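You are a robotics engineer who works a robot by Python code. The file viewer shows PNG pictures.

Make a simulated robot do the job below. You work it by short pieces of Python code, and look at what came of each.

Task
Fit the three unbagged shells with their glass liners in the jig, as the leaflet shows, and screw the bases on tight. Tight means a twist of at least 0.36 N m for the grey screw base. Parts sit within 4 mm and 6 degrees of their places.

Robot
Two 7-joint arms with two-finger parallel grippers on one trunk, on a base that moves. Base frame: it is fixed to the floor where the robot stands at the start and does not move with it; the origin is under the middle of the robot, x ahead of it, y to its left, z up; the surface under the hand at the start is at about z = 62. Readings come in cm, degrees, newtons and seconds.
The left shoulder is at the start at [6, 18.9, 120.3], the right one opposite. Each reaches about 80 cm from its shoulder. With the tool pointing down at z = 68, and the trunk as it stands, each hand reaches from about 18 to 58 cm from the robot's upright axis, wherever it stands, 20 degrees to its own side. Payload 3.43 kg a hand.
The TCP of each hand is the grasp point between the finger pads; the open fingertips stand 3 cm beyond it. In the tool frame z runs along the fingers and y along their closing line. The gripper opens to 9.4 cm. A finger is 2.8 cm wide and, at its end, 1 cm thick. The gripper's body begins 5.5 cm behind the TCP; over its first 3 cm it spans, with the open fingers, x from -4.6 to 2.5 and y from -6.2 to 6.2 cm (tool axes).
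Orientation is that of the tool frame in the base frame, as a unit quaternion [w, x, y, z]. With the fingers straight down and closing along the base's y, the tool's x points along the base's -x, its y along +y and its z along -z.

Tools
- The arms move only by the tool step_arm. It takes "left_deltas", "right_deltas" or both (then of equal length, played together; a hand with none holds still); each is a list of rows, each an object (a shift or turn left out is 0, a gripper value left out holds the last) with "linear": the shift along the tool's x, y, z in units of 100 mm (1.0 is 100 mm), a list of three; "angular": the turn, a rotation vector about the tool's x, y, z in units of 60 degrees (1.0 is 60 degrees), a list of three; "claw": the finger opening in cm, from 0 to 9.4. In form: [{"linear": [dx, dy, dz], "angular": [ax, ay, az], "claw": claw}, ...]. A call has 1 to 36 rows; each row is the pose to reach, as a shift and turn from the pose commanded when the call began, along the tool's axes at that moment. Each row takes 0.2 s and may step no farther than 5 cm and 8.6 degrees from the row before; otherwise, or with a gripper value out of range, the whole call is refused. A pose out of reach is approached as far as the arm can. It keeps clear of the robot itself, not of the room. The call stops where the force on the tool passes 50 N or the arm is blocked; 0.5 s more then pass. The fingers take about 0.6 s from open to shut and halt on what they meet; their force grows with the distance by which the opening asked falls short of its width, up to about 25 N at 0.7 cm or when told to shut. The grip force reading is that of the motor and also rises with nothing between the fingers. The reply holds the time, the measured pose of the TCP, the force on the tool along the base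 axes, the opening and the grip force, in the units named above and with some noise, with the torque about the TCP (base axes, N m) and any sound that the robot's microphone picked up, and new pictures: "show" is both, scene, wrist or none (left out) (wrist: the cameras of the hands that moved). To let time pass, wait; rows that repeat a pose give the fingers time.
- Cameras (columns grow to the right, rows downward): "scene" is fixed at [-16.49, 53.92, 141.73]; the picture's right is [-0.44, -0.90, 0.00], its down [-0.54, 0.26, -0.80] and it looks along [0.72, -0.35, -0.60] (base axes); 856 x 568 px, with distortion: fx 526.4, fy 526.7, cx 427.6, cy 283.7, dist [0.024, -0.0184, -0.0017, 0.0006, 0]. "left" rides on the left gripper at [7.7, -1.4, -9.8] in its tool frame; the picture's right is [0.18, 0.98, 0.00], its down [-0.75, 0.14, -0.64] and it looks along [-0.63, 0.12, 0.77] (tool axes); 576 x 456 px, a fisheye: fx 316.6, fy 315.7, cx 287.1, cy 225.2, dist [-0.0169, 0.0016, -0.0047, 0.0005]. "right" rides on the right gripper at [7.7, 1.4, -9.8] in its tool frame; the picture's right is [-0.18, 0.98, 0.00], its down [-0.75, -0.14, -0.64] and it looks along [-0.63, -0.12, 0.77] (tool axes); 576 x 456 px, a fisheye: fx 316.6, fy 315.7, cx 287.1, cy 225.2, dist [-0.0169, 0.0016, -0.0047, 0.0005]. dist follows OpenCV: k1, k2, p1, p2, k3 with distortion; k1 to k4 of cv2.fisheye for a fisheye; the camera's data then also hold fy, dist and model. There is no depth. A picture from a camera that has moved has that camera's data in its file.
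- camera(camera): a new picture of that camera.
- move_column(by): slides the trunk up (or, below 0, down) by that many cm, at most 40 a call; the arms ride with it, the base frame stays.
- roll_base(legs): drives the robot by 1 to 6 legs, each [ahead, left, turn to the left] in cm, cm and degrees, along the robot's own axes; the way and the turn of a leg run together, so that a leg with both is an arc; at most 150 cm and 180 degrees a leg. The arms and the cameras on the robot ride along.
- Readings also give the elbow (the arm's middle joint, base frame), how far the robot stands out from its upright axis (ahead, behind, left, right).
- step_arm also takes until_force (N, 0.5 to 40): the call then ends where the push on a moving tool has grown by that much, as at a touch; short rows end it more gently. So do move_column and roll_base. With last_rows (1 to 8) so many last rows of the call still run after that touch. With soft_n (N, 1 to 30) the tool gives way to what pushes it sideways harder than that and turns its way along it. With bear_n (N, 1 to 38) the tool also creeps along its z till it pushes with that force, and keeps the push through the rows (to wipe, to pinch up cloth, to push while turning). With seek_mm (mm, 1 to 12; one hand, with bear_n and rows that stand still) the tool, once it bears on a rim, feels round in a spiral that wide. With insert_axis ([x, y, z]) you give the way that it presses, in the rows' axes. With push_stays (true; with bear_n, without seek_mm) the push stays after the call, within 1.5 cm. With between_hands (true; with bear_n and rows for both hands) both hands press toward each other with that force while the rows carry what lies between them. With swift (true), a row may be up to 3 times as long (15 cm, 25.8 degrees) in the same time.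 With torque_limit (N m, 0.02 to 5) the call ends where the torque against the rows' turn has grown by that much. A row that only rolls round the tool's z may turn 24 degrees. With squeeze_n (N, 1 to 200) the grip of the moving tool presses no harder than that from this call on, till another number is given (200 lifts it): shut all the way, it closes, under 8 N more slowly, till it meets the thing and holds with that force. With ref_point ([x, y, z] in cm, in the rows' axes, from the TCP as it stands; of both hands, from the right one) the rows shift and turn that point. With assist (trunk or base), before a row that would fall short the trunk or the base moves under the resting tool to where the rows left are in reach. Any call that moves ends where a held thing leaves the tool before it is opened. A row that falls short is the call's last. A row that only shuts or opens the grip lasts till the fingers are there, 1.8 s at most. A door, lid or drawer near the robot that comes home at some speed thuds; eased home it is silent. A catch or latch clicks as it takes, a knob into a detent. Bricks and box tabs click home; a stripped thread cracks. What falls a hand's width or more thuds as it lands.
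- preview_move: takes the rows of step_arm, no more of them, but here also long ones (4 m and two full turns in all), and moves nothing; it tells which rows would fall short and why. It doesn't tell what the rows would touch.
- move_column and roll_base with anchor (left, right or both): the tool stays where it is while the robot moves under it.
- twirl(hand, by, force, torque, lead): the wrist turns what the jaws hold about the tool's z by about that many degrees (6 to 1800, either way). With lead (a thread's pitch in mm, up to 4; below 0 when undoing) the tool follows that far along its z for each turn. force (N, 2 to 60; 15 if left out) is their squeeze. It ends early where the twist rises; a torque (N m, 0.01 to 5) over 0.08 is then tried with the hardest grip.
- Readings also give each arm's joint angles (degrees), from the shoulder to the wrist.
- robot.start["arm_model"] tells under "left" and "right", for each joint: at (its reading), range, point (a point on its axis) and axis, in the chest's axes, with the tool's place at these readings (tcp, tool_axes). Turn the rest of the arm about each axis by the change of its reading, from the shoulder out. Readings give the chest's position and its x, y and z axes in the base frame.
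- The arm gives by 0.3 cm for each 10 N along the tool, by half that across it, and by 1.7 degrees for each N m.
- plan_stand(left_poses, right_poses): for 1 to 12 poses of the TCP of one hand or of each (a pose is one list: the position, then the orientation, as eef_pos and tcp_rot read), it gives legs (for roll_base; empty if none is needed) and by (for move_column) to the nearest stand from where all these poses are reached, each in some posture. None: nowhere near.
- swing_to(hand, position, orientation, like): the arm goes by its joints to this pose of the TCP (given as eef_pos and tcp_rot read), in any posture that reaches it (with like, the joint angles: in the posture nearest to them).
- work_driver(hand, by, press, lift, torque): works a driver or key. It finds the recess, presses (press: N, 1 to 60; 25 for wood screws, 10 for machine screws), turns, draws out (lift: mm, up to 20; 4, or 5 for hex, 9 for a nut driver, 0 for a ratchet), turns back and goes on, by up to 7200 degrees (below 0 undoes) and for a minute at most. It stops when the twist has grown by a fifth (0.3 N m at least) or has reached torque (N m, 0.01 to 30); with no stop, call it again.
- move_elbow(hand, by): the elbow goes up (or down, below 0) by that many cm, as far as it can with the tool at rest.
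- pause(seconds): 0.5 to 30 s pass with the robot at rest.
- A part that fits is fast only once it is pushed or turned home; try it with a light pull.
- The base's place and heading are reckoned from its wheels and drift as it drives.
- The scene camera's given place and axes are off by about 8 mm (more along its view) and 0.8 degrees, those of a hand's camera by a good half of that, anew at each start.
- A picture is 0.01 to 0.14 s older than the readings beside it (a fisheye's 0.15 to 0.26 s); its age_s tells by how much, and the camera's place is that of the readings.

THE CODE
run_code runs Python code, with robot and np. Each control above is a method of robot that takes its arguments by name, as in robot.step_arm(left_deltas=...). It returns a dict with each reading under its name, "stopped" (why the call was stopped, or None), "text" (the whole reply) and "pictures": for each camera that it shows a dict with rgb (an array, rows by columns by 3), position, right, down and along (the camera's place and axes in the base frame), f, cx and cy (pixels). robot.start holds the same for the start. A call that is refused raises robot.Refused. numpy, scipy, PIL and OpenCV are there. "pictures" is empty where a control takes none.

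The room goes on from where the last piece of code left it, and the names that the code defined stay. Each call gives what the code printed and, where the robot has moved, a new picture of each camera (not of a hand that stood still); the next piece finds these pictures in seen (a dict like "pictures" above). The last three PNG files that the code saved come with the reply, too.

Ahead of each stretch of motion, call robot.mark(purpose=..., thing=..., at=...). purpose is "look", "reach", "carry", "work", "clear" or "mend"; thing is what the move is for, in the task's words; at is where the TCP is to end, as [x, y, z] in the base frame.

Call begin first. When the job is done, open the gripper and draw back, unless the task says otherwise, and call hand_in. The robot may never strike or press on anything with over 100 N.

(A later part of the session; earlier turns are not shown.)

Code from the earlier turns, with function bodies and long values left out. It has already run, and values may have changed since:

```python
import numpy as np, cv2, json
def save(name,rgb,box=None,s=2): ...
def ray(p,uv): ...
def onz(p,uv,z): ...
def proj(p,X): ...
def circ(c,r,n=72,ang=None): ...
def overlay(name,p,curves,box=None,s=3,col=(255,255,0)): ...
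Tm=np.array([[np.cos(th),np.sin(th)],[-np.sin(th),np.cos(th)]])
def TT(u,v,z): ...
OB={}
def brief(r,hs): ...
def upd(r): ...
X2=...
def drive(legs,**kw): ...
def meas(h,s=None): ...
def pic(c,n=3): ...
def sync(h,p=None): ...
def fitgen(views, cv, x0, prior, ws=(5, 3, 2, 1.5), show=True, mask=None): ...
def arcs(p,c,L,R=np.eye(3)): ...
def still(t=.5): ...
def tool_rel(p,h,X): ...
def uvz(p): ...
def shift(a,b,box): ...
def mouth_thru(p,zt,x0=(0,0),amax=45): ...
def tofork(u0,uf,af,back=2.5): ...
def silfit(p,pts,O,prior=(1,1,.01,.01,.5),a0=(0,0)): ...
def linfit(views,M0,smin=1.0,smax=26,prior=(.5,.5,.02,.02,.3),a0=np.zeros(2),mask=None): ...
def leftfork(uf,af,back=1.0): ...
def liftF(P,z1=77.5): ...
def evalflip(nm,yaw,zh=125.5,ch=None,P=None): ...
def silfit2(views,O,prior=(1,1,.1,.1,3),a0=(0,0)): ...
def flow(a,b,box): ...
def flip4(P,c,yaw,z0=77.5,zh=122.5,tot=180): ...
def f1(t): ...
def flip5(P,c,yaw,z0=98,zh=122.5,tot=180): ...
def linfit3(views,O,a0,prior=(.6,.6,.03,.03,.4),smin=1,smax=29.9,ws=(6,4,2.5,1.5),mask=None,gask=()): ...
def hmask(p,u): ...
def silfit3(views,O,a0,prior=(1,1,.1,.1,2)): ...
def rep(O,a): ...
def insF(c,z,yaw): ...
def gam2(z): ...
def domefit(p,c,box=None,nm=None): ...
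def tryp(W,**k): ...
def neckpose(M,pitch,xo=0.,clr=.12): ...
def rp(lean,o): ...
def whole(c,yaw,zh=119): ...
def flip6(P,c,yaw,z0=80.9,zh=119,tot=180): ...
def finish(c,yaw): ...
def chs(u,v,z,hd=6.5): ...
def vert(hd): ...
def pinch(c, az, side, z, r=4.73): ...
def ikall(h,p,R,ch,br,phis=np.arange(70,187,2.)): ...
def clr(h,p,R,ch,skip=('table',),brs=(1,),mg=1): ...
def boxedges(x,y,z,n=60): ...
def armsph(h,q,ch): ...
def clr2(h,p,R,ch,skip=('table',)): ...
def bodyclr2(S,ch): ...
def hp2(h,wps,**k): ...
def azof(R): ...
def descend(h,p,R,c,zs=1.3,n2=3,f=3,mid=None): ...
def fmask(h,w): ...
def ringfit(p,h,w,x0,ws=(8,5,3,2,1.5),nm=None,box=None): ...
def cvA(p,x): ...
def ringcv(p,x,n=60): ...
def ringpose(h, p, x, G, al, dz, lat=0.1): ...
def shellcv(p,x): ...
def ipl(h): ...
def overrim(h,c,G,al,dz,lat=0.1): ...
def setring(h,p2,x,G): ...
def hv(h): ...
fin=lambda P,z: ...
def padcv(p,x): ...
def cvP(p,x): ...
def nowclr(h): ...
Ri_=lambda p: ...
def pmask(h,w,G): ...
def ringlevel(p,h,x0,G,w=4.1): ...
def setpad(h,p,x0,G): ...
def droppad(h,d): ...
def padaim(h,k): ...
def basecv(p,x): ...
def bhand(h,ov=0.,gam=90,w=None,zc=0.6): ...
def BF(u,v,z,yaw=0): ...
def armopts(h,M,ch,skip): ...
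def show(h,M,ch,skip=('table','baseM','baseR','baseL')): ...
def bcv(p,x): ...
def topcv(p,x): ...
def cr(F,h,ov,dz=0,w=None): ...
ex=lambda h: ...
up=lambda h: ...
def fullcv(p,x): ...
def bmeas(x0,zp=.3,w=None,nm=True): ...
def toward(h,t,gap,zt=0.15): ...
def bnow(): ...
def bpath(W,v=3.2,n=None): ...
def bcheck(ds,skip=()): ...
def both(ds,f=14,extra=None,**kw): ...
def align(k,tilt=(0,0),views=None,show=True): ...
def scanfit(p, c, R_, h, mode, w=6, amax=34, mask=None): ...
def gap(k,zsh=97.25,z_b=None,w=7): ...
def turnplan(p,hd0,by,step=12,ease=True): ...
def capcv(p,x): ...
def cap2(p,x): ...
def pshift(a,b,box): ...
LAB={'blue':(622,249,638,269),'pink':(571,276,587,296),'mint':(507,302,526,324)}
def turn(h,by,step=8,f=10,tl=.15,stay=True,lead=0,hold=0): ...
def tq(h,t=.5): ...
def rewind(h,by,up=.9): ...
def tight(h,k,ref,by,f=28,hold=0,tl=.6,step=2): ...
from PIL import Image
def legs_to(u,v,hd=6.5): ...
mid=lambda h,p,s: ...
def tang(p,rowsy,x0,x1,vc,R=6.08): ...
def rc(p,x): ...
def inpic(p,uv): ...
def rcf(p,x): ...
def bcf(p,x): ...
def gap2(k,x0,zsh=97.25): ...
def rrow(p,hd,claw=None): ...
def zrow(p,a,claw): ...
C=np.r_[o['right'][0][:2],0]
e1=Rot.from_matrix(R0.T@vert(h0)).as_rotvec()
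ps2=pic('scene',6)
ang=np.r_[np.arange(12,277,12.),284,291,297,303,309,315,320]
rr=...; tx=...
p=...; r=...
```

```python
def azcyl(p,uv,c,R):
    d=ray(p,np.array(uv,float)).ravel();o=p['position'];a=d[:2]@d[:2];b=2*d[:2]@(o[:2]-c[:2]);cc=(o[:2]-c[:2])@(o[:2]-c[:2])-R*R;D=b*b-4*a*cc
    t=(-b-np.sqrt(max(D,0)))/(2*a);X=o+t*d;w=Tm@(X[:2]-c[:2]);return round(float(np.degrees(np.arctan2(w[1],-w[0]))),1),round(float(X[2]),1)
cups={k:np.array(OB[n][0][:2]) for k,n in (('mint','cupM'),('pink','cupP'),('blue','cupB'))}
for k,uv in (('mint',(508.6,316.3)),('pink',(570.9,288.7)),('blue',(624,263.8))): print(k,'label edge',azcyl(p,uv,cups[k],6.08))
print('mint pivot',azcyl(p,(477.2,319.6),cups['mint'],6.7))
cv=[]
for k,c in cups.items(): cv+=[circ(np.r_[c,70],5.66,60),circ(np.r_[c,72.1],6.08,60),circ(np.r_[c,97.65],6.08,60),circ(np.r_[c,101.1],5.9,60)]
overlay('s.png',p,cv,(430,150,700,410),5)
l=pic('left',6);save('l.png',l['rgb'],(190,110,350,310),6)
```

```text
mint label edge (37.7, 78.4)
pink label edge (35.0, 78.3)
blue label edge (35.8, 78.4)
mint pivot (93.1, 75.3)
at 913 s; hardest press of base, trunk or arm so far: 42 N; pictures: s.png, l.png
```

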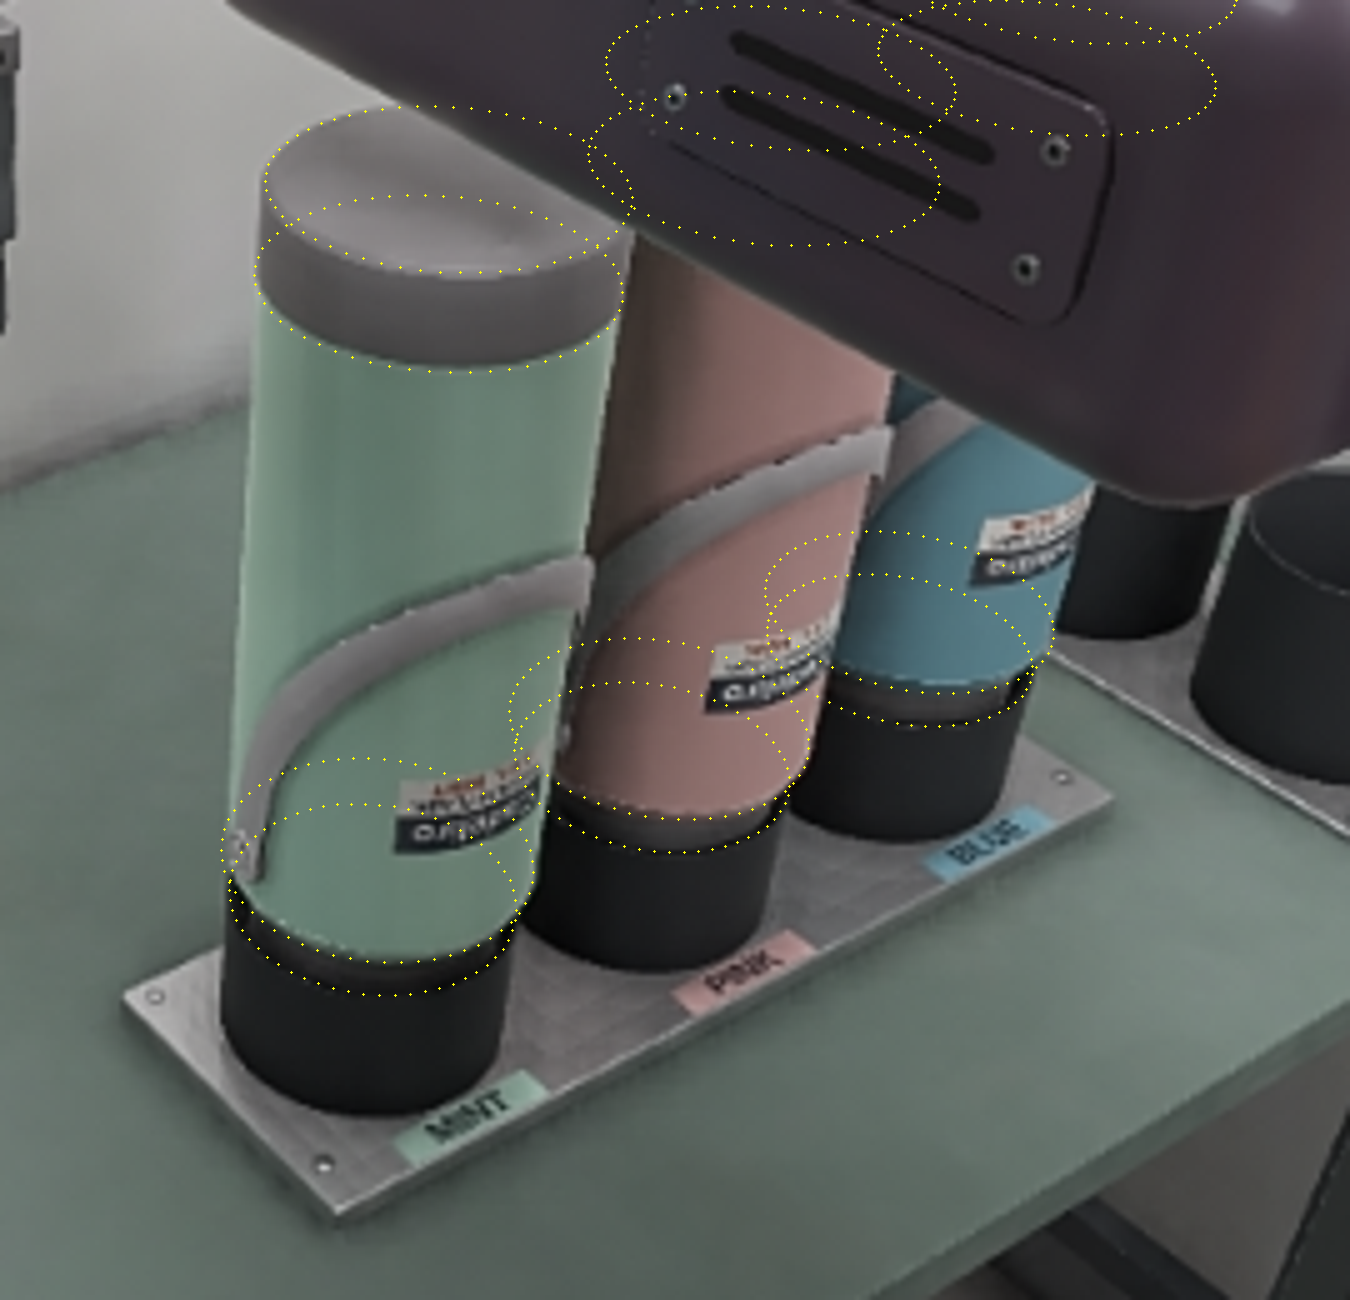

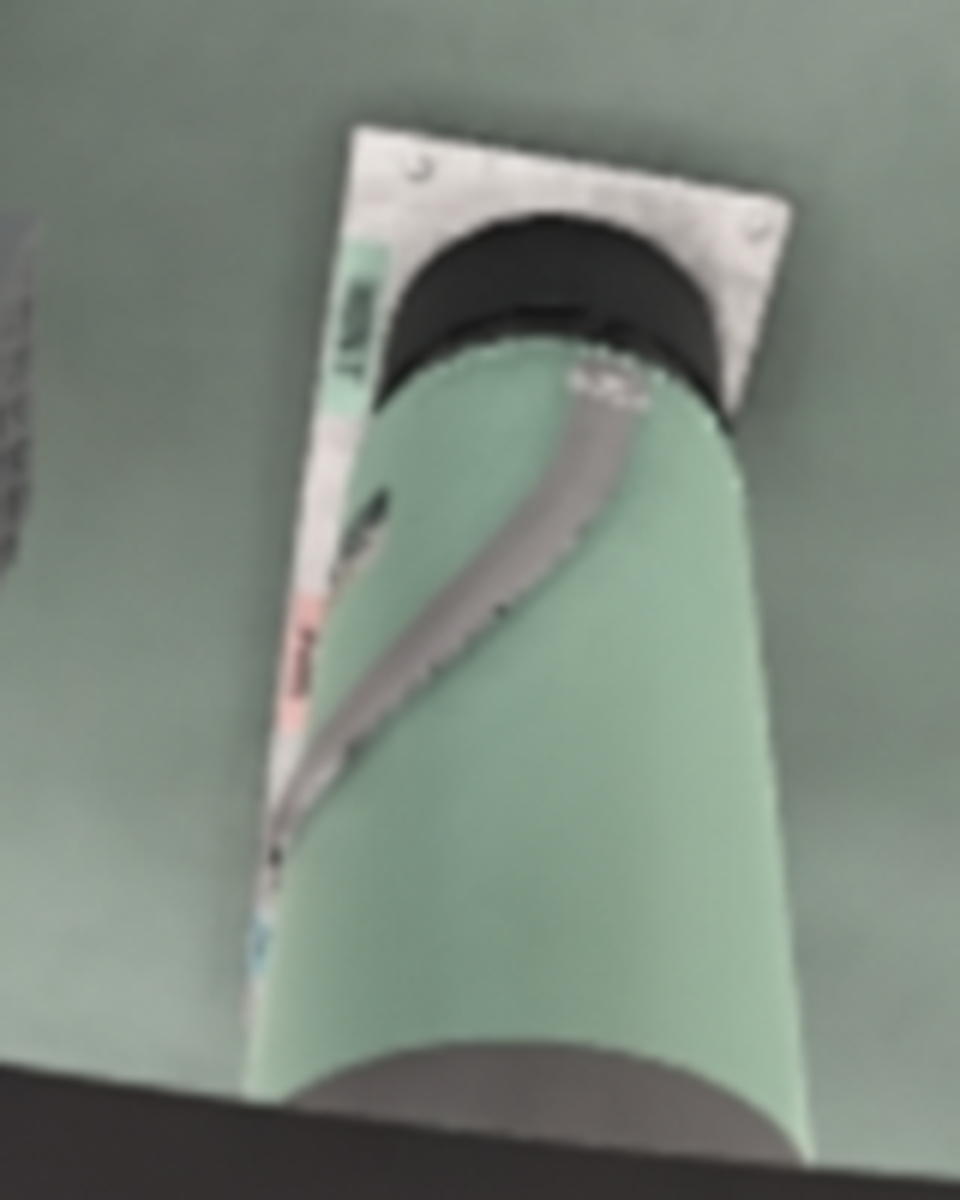

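```python
def mc2(p,x): return arcs(p,x[:3],[(6.08,72.1-62,'n',60),(6.08,97.65-62,'n',35),(5.66,.76,'n',60)])
x=fitgen([l],mc2,TT(48.4,-.3,62),[1,1,.05],ws=(5,3,2,1.5),mask=fmask('left',9));print(uvz(x))
for R in (6.3,6.6,6.9): print(R,azcyl(l,(291.2,173.7),x,R))
print('label',azcyl(l,(254,193),x,6.08))
a=onz(l,np.array([190+357/6-.5,110+127/6-.5]),62.76);b=onz(l,np.array([190+792/6-.5,110+203/6-.5]),62.76);print('plate end',uvz(a),uvz(b),np.degrees(np.arctan2(*(Tm@(b-a)[:2])[::-1])))
overlay('l.png',l,[mc2(l,x)[0],np.array([x+TT(0,6.6,z) for z in np.arange(11,16,.4)])],(190,110,350,310),6)
lf=pic('right',6)
```

```text
fit [47.85  5.53 61.99] cost 0.27 42
[48.17  0.08 61.99]
6.3 (96.4, 74.7)
6.6 (95.5, 75.2)
6.9 (94.8, 75.8)
label (37.9, 78.2)
plate end [40.41  7.6  62.76] [54.77  7.58 62.76] -0.1042583533556175
at 913 s; hardest press of base, trunk or arm so far: 42 N; pictures: l.png
```

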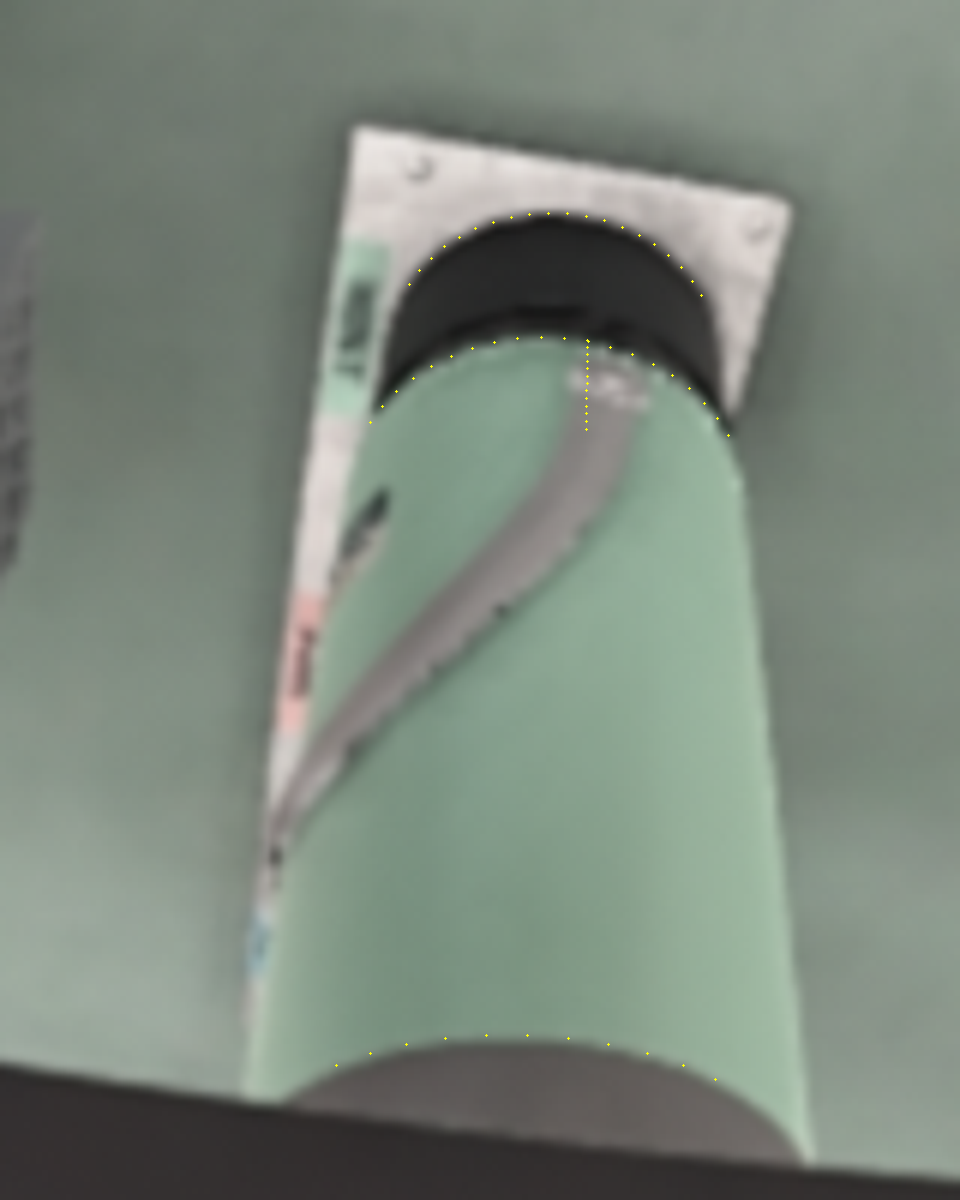

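```python
ps=pic('scene',12);G=ps['rgb'].astype(float)
def lat(p,uv,c):
    d=ray(p,np.array(uv,float)).ravel()[:2];d/=np.linalg.norm(d);n=np.array([d[1],-d[0]]);return float(n@(p['position'][:2]-c))  # + = ray passes to the right of c
def step_x(y,x0,x1,ch=None):
    s=G[y,x0:x1];a,b=s[:2].mean(0),s[-2:].mean(0);w=np.clip((s-a)@(b-a)/((b-a)@(b-a)),-.2,1.2);return x1-.5-w.sum()
res={}
for k,(z0,z1) in {'mint':(73.5,76.5),'pink':(73.5,76.5),'blue':(73.5,76.5)}.items():
    c=cups[k];o_=ps['position'][:2]-c;a0=np.arctan2(o_[1],o_[0]);dl=np.arccos(6.1/np.linalg.norm(o_));L=[]
    for z in np.r_[np.linspace(73,76,6),np.linspace(81,83,4)]:
        u=proj(ps,np.r_[c+6.1*np.array([np.cos(a0+dl),np.sin(a0+dl)]),z]).ravel();y=int(round(u[1]));x=step_x(y,int(u[0])-3,int(u[0])+5);L.append(lat(ps,(x,y),c))
    # label's left edge, dark band
    E=[]
    for z in np.linspace(77.9,78.9,5):
        u=proj(ps,np.r_[c+Tm.T@(6.1*np.array([-np.cos(.63),np.sin(.63)])),z]).ravel();y=int(round(u[1]));x=step_x(y,int(u[0])-4,int(u[0])+4);E.append((x,y))
    off=np.median(L)-6.1;n=np.array([-np.sin(a0),np.cos(a0)]);res[k]=(off,E)
    print(k,np.round(L,2),'off',round(off,2),[azcyl(ps,e,c,6.1)[0] for e in E],[azcyl(ps,e,c+n*off,6.1)[0] for e in E])
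ims=[]
for k,c in cups.items():
    az,zz=np.meshgrid(np.radians(np.arange(110,-25,-.25)),np.arange(92,71,-.026));X=np.dstack([c[0]+6.1*(Tm.T@np.array([-np.cos(az).ravel(),np.sin(az).ravel()]))[0].reshape(az.shape),c[1]+6.1*(Tm.T@np.array([-np.cos(az).ravel(),np.sin(az).ravel()]))[1].reshape(az.shape),zz])
    uv=proj(ps,X.reshape(-1,3)).reshape(*az.shape,2).astype(np.float32);im=cv2.remap(ps['rgb'],uv[...,0],uv[...,1],cv2.INTER_CUBIC)
    for a in (90,35,0): im[::6,int((110-a)*4)]=(255,255,0)
    ims.append(im)
Image.fromarray(np.hstack(ims)).save('u.png');save('r.png',lf['rgb'],(230,0,360,70),10)
```

```text
mint [6.17 6.15 6.18 6.17 6.2  6.38 6.14 6.13 6.09 6.14] off 0.06 [37.6, 37.4, 37.8, 38.0, 37.6] [38.2, 37.9, 38.3, 38.5, 38.1]
pink [6.14 6.13 6.14 6.13 6.05 6.14 6.02 6.06 6.09 6.09] off 0.01 [34.5, 35.0, 34.9, 34.3, 34.6] [34.7, 35.1, 35.0, 34.5, 34.7]
blue [5.93 5.93 5.9  5.89 5.92 5.92 5.96 5.68 5.91 5.84] off -0.18 [35.9, 35.2, 35.7, 36.2, 35.7] [34.0, 33.3, 33.8, 34.4, 33.9]
at 913 s; hardest press of base, trunk or arm so far: 42 N; pictures: u.png, r.png
```

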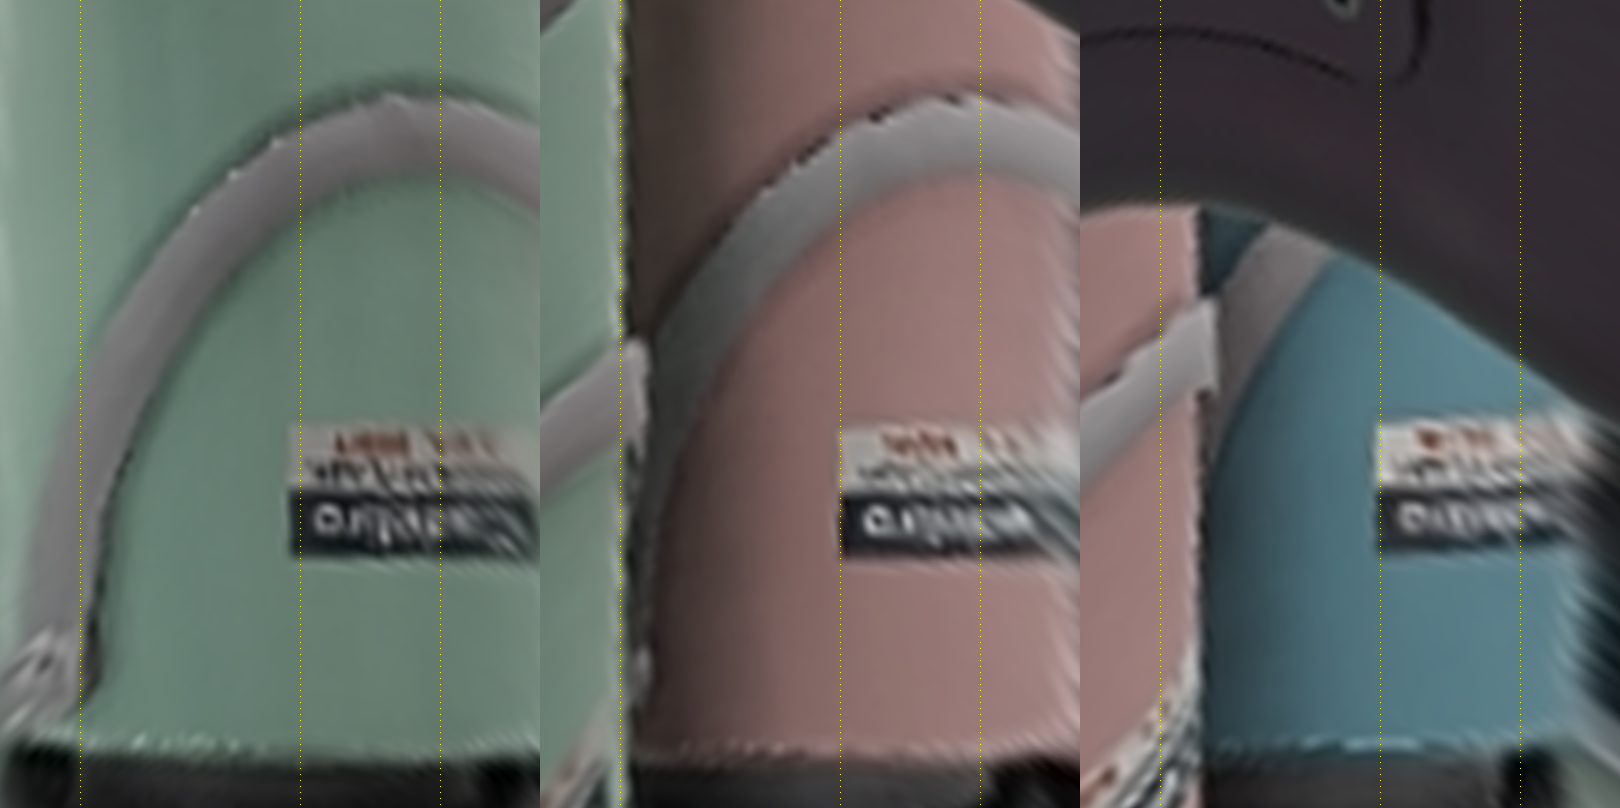

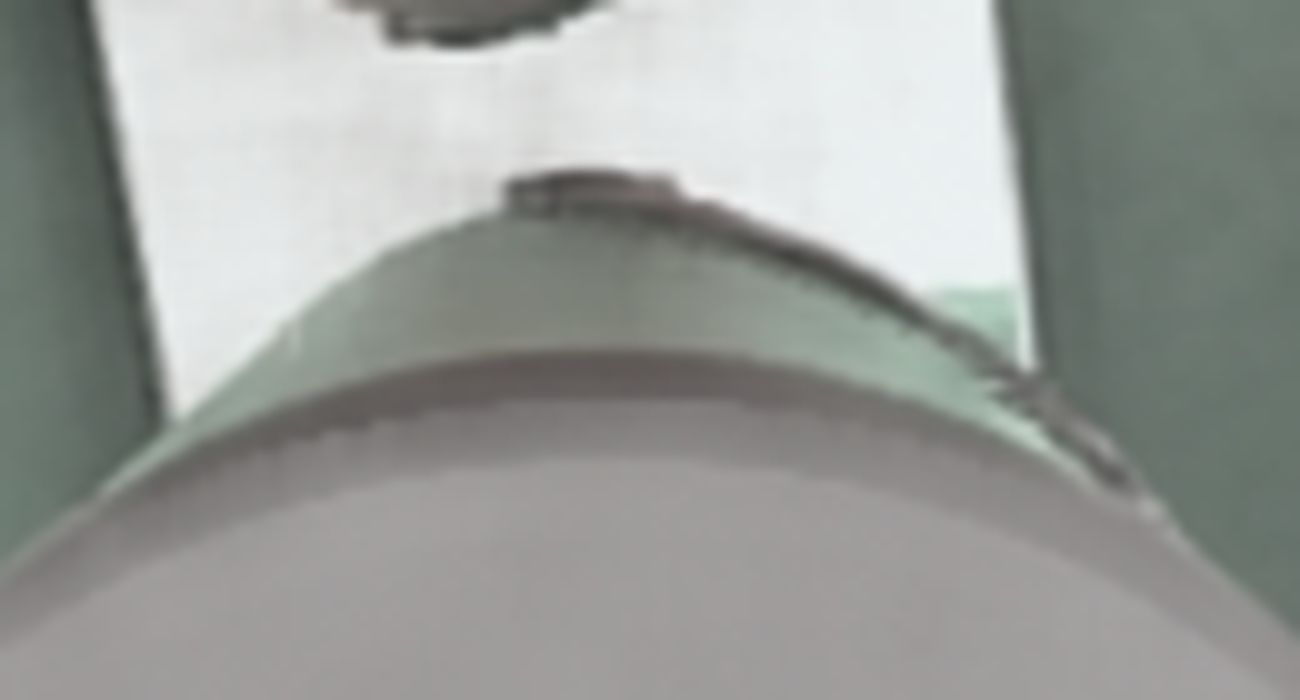

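```python
xt=fitgen([lf],cap2,C+[0,0,101.15],[1,1,.05],ws=(8,5,3,2,1.5),mask=fmask('right',9.4));t=tool_rel(lf,'right',xt);print(uvz(xt),t)
def sh(p,x): return arcs(p,x[:3],[(6.08,0,'n',40)])
X=onz(lf,np.array([288.7,18.5]),75.2);w=Tm@(X-xt)[:2];print(uvz(X),np.linalg.norm(w),np.degrees(np.arctan2(w[1],-w[0])))
X2=onz(l,np.array([291.2,173.7]),75.2);print(uvz(X2),uvz(x))
e1=[onz(lf,np.array(u),62.76) for u in ((230+100/10-.5,10/10),(230+170/10-.5,400/10))];e2=[onz(lf,np.array(u),62.76) for u in ((230+995/10-.5,10/10),(230+1030/10-.5,360/10))];print([uvz(a) for a in e1+e2])
```

```text
fit [ 48.41   5.03 101.17] cost 0.53 27
[ 48.67  -0.48 101.17] [ 0.22137398 -0.11336028  7.33201849]
[47.54 -6.69 75.2 ] 6.309674345911717 -79.68999233830999
Traceback (most recent call last):
  File "code480", line 4, in <module>
    X2=onz(l,np.array([291.2,173.7]),75.2);print(uvz(X2),uvz(x))
                                                         ~~~^^^
  File "code259", line 8, in uvz
    def uvz(p): return np.r_[Tm@np.array(p)[:2],p[2]].round(2)
                                ~~~~~~~~~~~^^^^
IndexError: too many indices for array: array is 0-dimensional, but 1 were indexed
at 913 s; hardest press of base, trunk or arm so far: 42 N; pictures: none, as the robot has not moved
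```

```python
e1=[onz(lf,np.array(u),62.76) for u in ((230+100/10-.5,10/10),(230+170/10-.5,400/10))];e2=[onz(lf,np.array(u),62.76) for u in ((230+995/10-.5,10/10),(230+1030/10-.5,360/10))];print([uvz(a) for a in e1+e2])
um=np.mean([uvz(a)[0] for a in e1+e2]);print('plate mid',um,'right pivot - mid',uvz(X)[0]-um,'left pivot - mid',uvz(X2)[0]-47.59)
print('yaw',np.degrees(np.arctan2((uvz(X2)[0]-47.59)-(uvz(X)[0]-um),13.1)))
```

```text
[array([ 55.  , -10.89,  62.76]), array([55.12, -3.71, 62.76]), array([40.64, -8.68, 62.76]), array([40.8 , -2.36, 62.76])]
plate mid 47.89 right pivot - mid -0.3500000000000014 left pivot - mid 1.2199999999999989
yaw 6.834149984817142
at 913 s; hardest press of base, trunk or arm so far: 42 N; pictures: none, as the robot has not moved
```

```python
robot.mark(purpose='mend',thing='turn the mint flask back to face front',at=[float(a) for a in C+[0,0,104.1]])
rr=[{'linear':[.012*s,-.008*s,z/10],'claw':8.8} for s,z in ((.4,1.2),(.9,2.7),(1,3.6))]
tx=robot.preview_move(right_deltas=rr)['text'];print(tx)
if 'every row' in tx:
    r=robot.step_arm(right_deltas=rr);upd(r)
    r=robot.step_arm(right_deltas=[{'linear':[0,0,z/10]} for z in (.25,.5,.7,.9,1.1)],until_force=3);upd(r);brief(r,['right'])
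    if r['stopped']:
        ha=azof(meas('right')[1])
        rr=[{'angular':[0,0,0]}]*2+[{'angular':[0,0,-a/60]} for a in (1.8,3.6,5.2,6.5)]
        r=robot.step_arm(right_deltas=rr,bear_n=7,torque_limit=.35);upd(r);sync('right');p=pic('scene',8)
        print(r['stopped'],r['right_wrist_force'],r['right_torque'],'hand turned',round(azof(meas('right')[1])-ha,1),pshift(ps,p,LAB['mint']),r['right_eef_pos'])
        G=p['rgb'].astype(float);c=cups['mint'];E=[]
        for z in np.linspace(77.9,78.9,5):
            u=proj(p,np.r_[c+Tm.T@(6.1*np.array([-np.cos(.57),np.sin(.57)])),z]).ravel();y=int(round(u[1]));E.append(azcyl(p,(step_x(y,int(u[0])-4,int(u[0])+4),y),c,6.1)[0])
        print(E)
```

```text
every row is in reach
t 915.1 stopped: stopped in row 5 (right hand): the force on the tool changed by as much as was asked; the commanded pose now lies on the row's line, as far along as the tool got
  right [48.71, 4.49, 104.13] F [1.3, -1.6, 1.8] T [0.01, -0.09, -0.06] w 8.78 g 0.1 q [-25.9, 38.0, 40.7, 100.9, 162.9, -0.5, 130.7]
  | right joints allow a turn about the tool's z of: [40.0, -360.0]
  | hardest press of base, trunk or arm so far: 42 N
  | stops so far: 2, the hardest at 61 N
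  | stopped in row 5 (right hand): the force on the tool changed by as much as was asked; the commanded pose now lies on the row's line, as far along as the tool got
None [-0.2, 0.7, 5.9] [0.05, -0.07, -0.13] hand turned 5.9 (array([ 2.16, -0.16]), np.float32(0.07)) [48.72, 4.51, 104.05]
[33.8, 33.4, 33.9, 34.0, 33.4]
at 917 s; hardest press of base, trunk or arm so far: 42 N; pictures: scene, right
```

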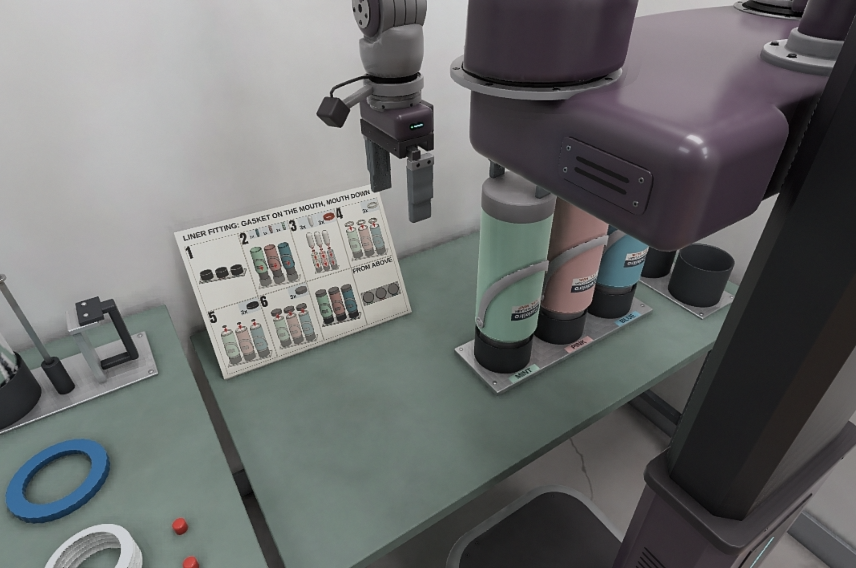

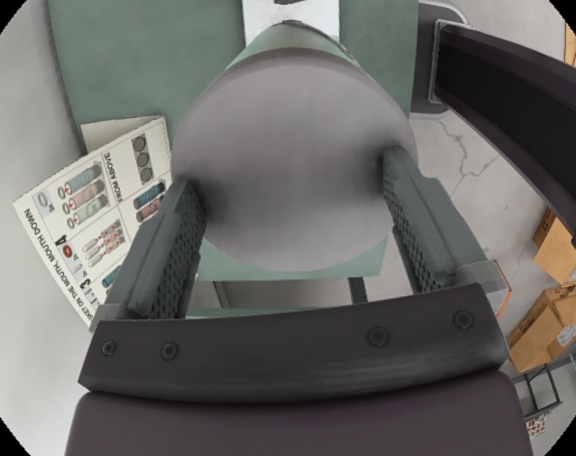

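```python
robot.mark(purpose='clear',thing='finished flasks in the jig',at=[float(a) for a in TT(30.5,-.4,108.4)])
rr=[{'linear':[0,0,-z/10],'claw':c} for z,c in ((1,8.8),(3,9.4),(4.5,9.4))]
tx=robot.preview_move(right_deltas=rr)['text'];print(tx)
if 'every row' in tx:
    r=robot.step_arm(right_deltas=rr,left_deltas=[{'claw':9.4}]*3);upd(r);brief(r,['left','right'])
    if r['right_eef_pos'][2]>107.5:
        r=drive([[-17,-5,0]]);r=still(1.0);print([l for l in r['text'].split('\n') if 'heard' in l])
        p=pic('scene',8);save('s.png',p['rgb'],None,2)
```

```text
every row is in reach
t 917.8 stopped: None
  left [42.87, 28.44, 109.76] F [-0.2, -0.2, -0.1] T [0.02, -0.03, 0.01] w 9.34 g 0.1 q [-0.7, 6.5, 64.5, 105.4, 2.5, 3.6, -91.3]
  right [48.67, 4.43, 108.5] F [0.1, 1.0, 0.8] T [0.0, 0.0, 0.03] w 9.4 g 0.0 q [-25.7, 41.5, 19.3, 119.1, 160.5, -0.1, 126.7]
  | left joints allow a turn about the tool's z of: [240.0, -360.0]
  | right joints allow a turn about the tool's z of: [40.0, -360.0]
  | hardest press of base, trunk or arm so far: 42 N
  | stops so far: 2, the hardest at 61 N
t 919.9 stopped: None
  left [26.62, 21.66, 109.74] F [0.2, 0.1, -0.5] T [0.0, 0.03, -0.02] w 9.34 g 0.1 q [-0.8, 6.5, 64.5, 105.3, 2.5, 3.7, -91.3]
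  right [32.24, -2.53, 108.52] F [-0.2, 0.4, 0.5] T [0.0, 0.01, -0.02] w 9.4 g 0.1 q [-25.7, 41.9, 18.7, 119.4, 160.5, 0.0, 126.7]
  | hardest press of base, trunk or arm so far: 42 N
  | stops so far: 2, the hardest at 61 N
[-0.78, 0.94, 5.2] [-0.68, 0.74, 139.44] [39.1, 25.8, 29.0, 27.6]
[]
at 921 s; hardest press of base, trunk or arm so far: 42 N; pictures: scene, right, left, s.png
```

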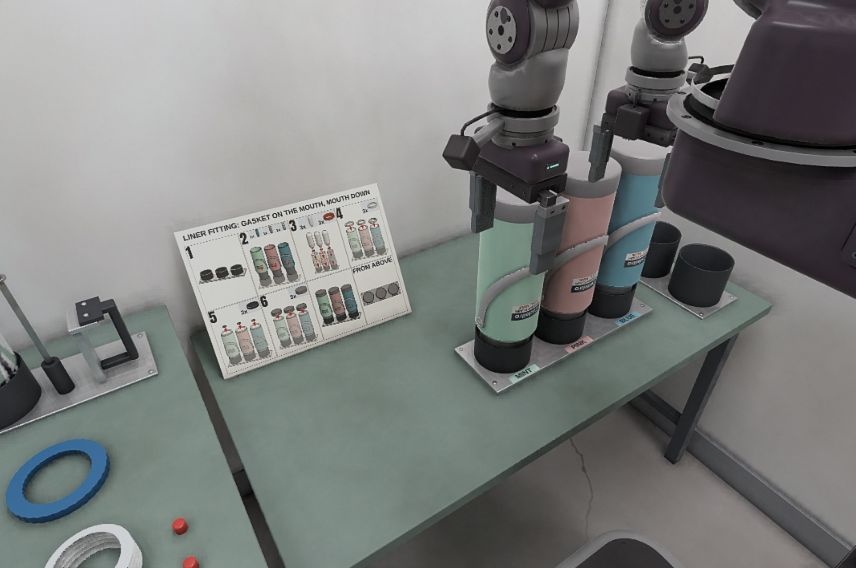

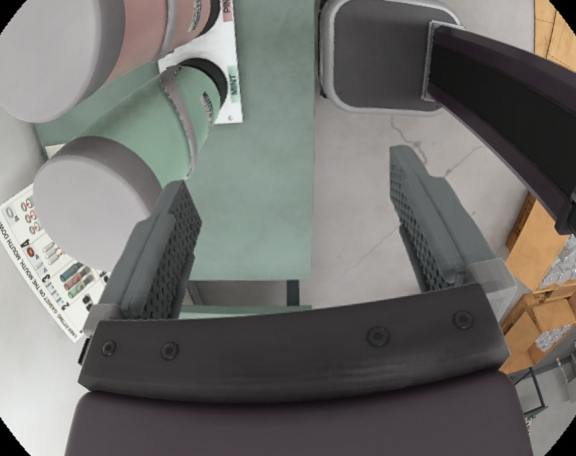

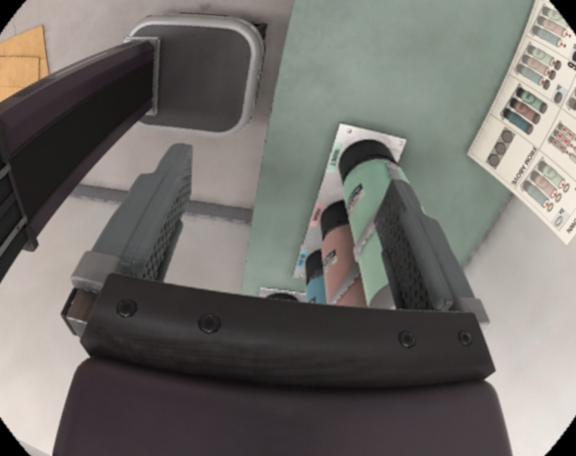

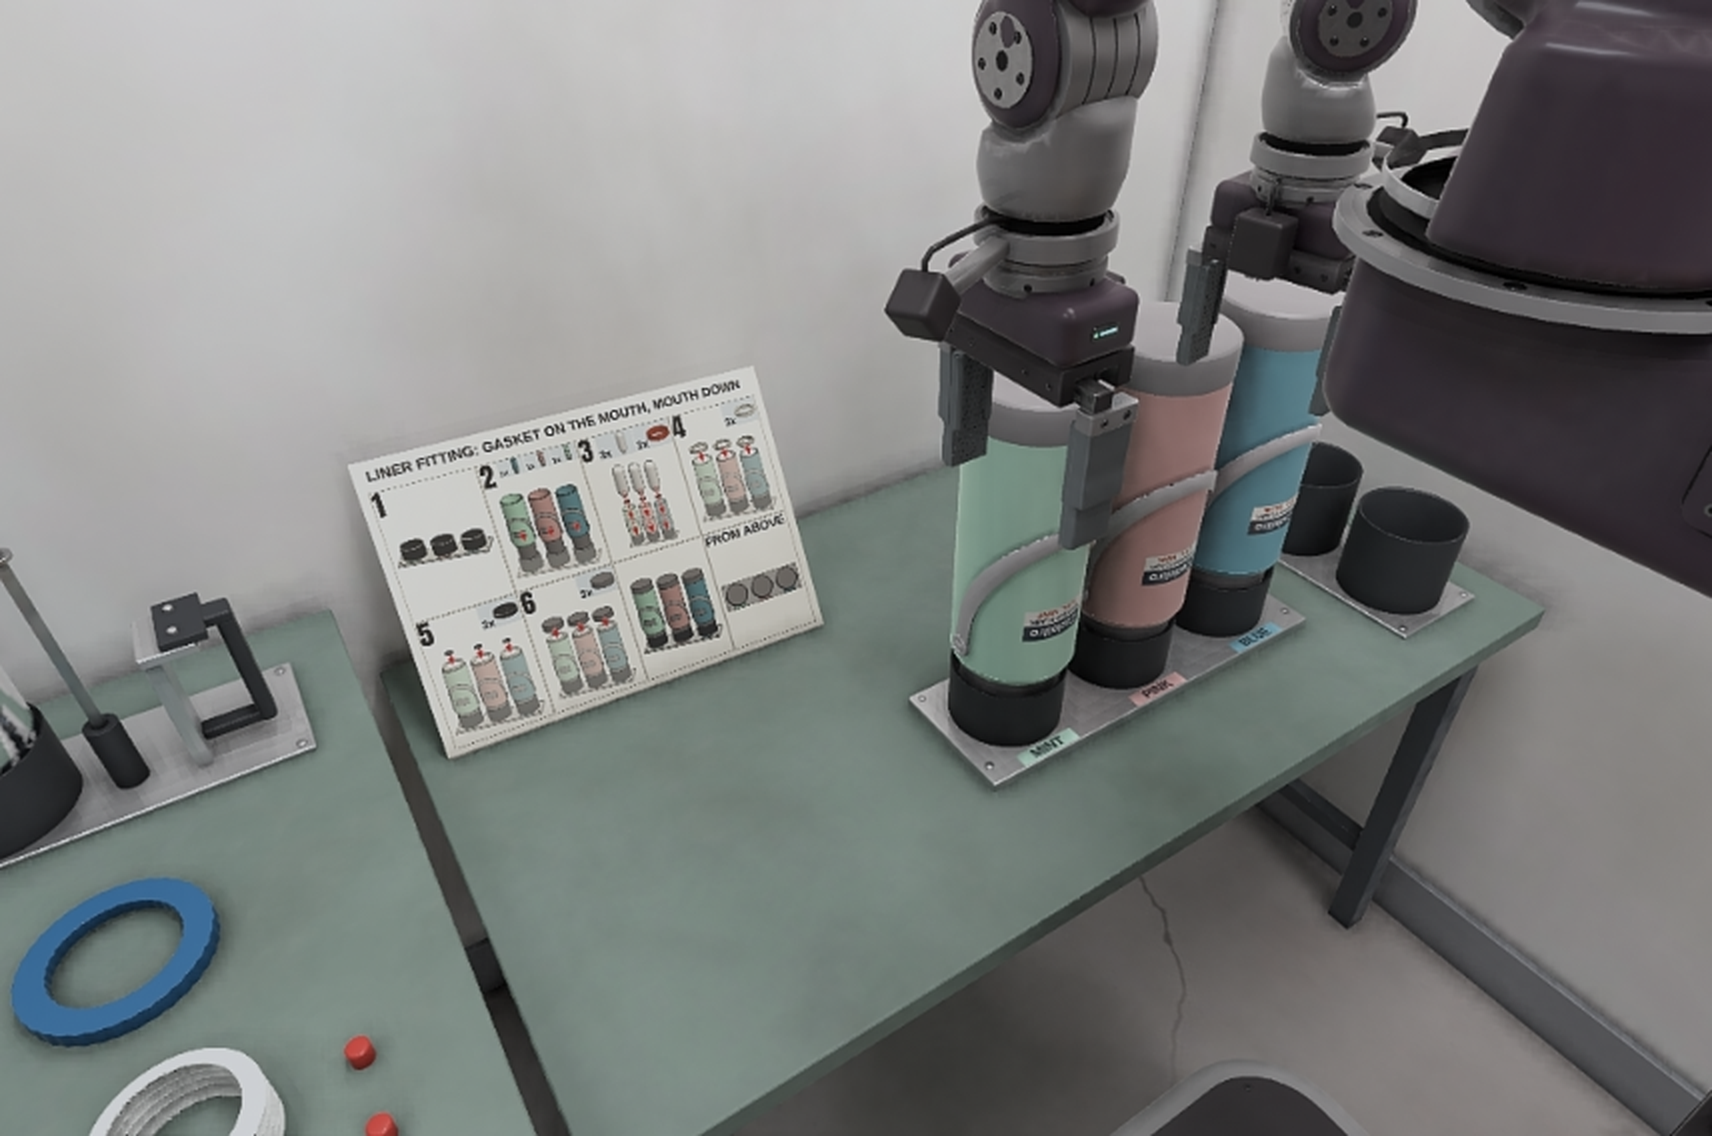

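Request:
hand_in()

```text
Handed in.
```

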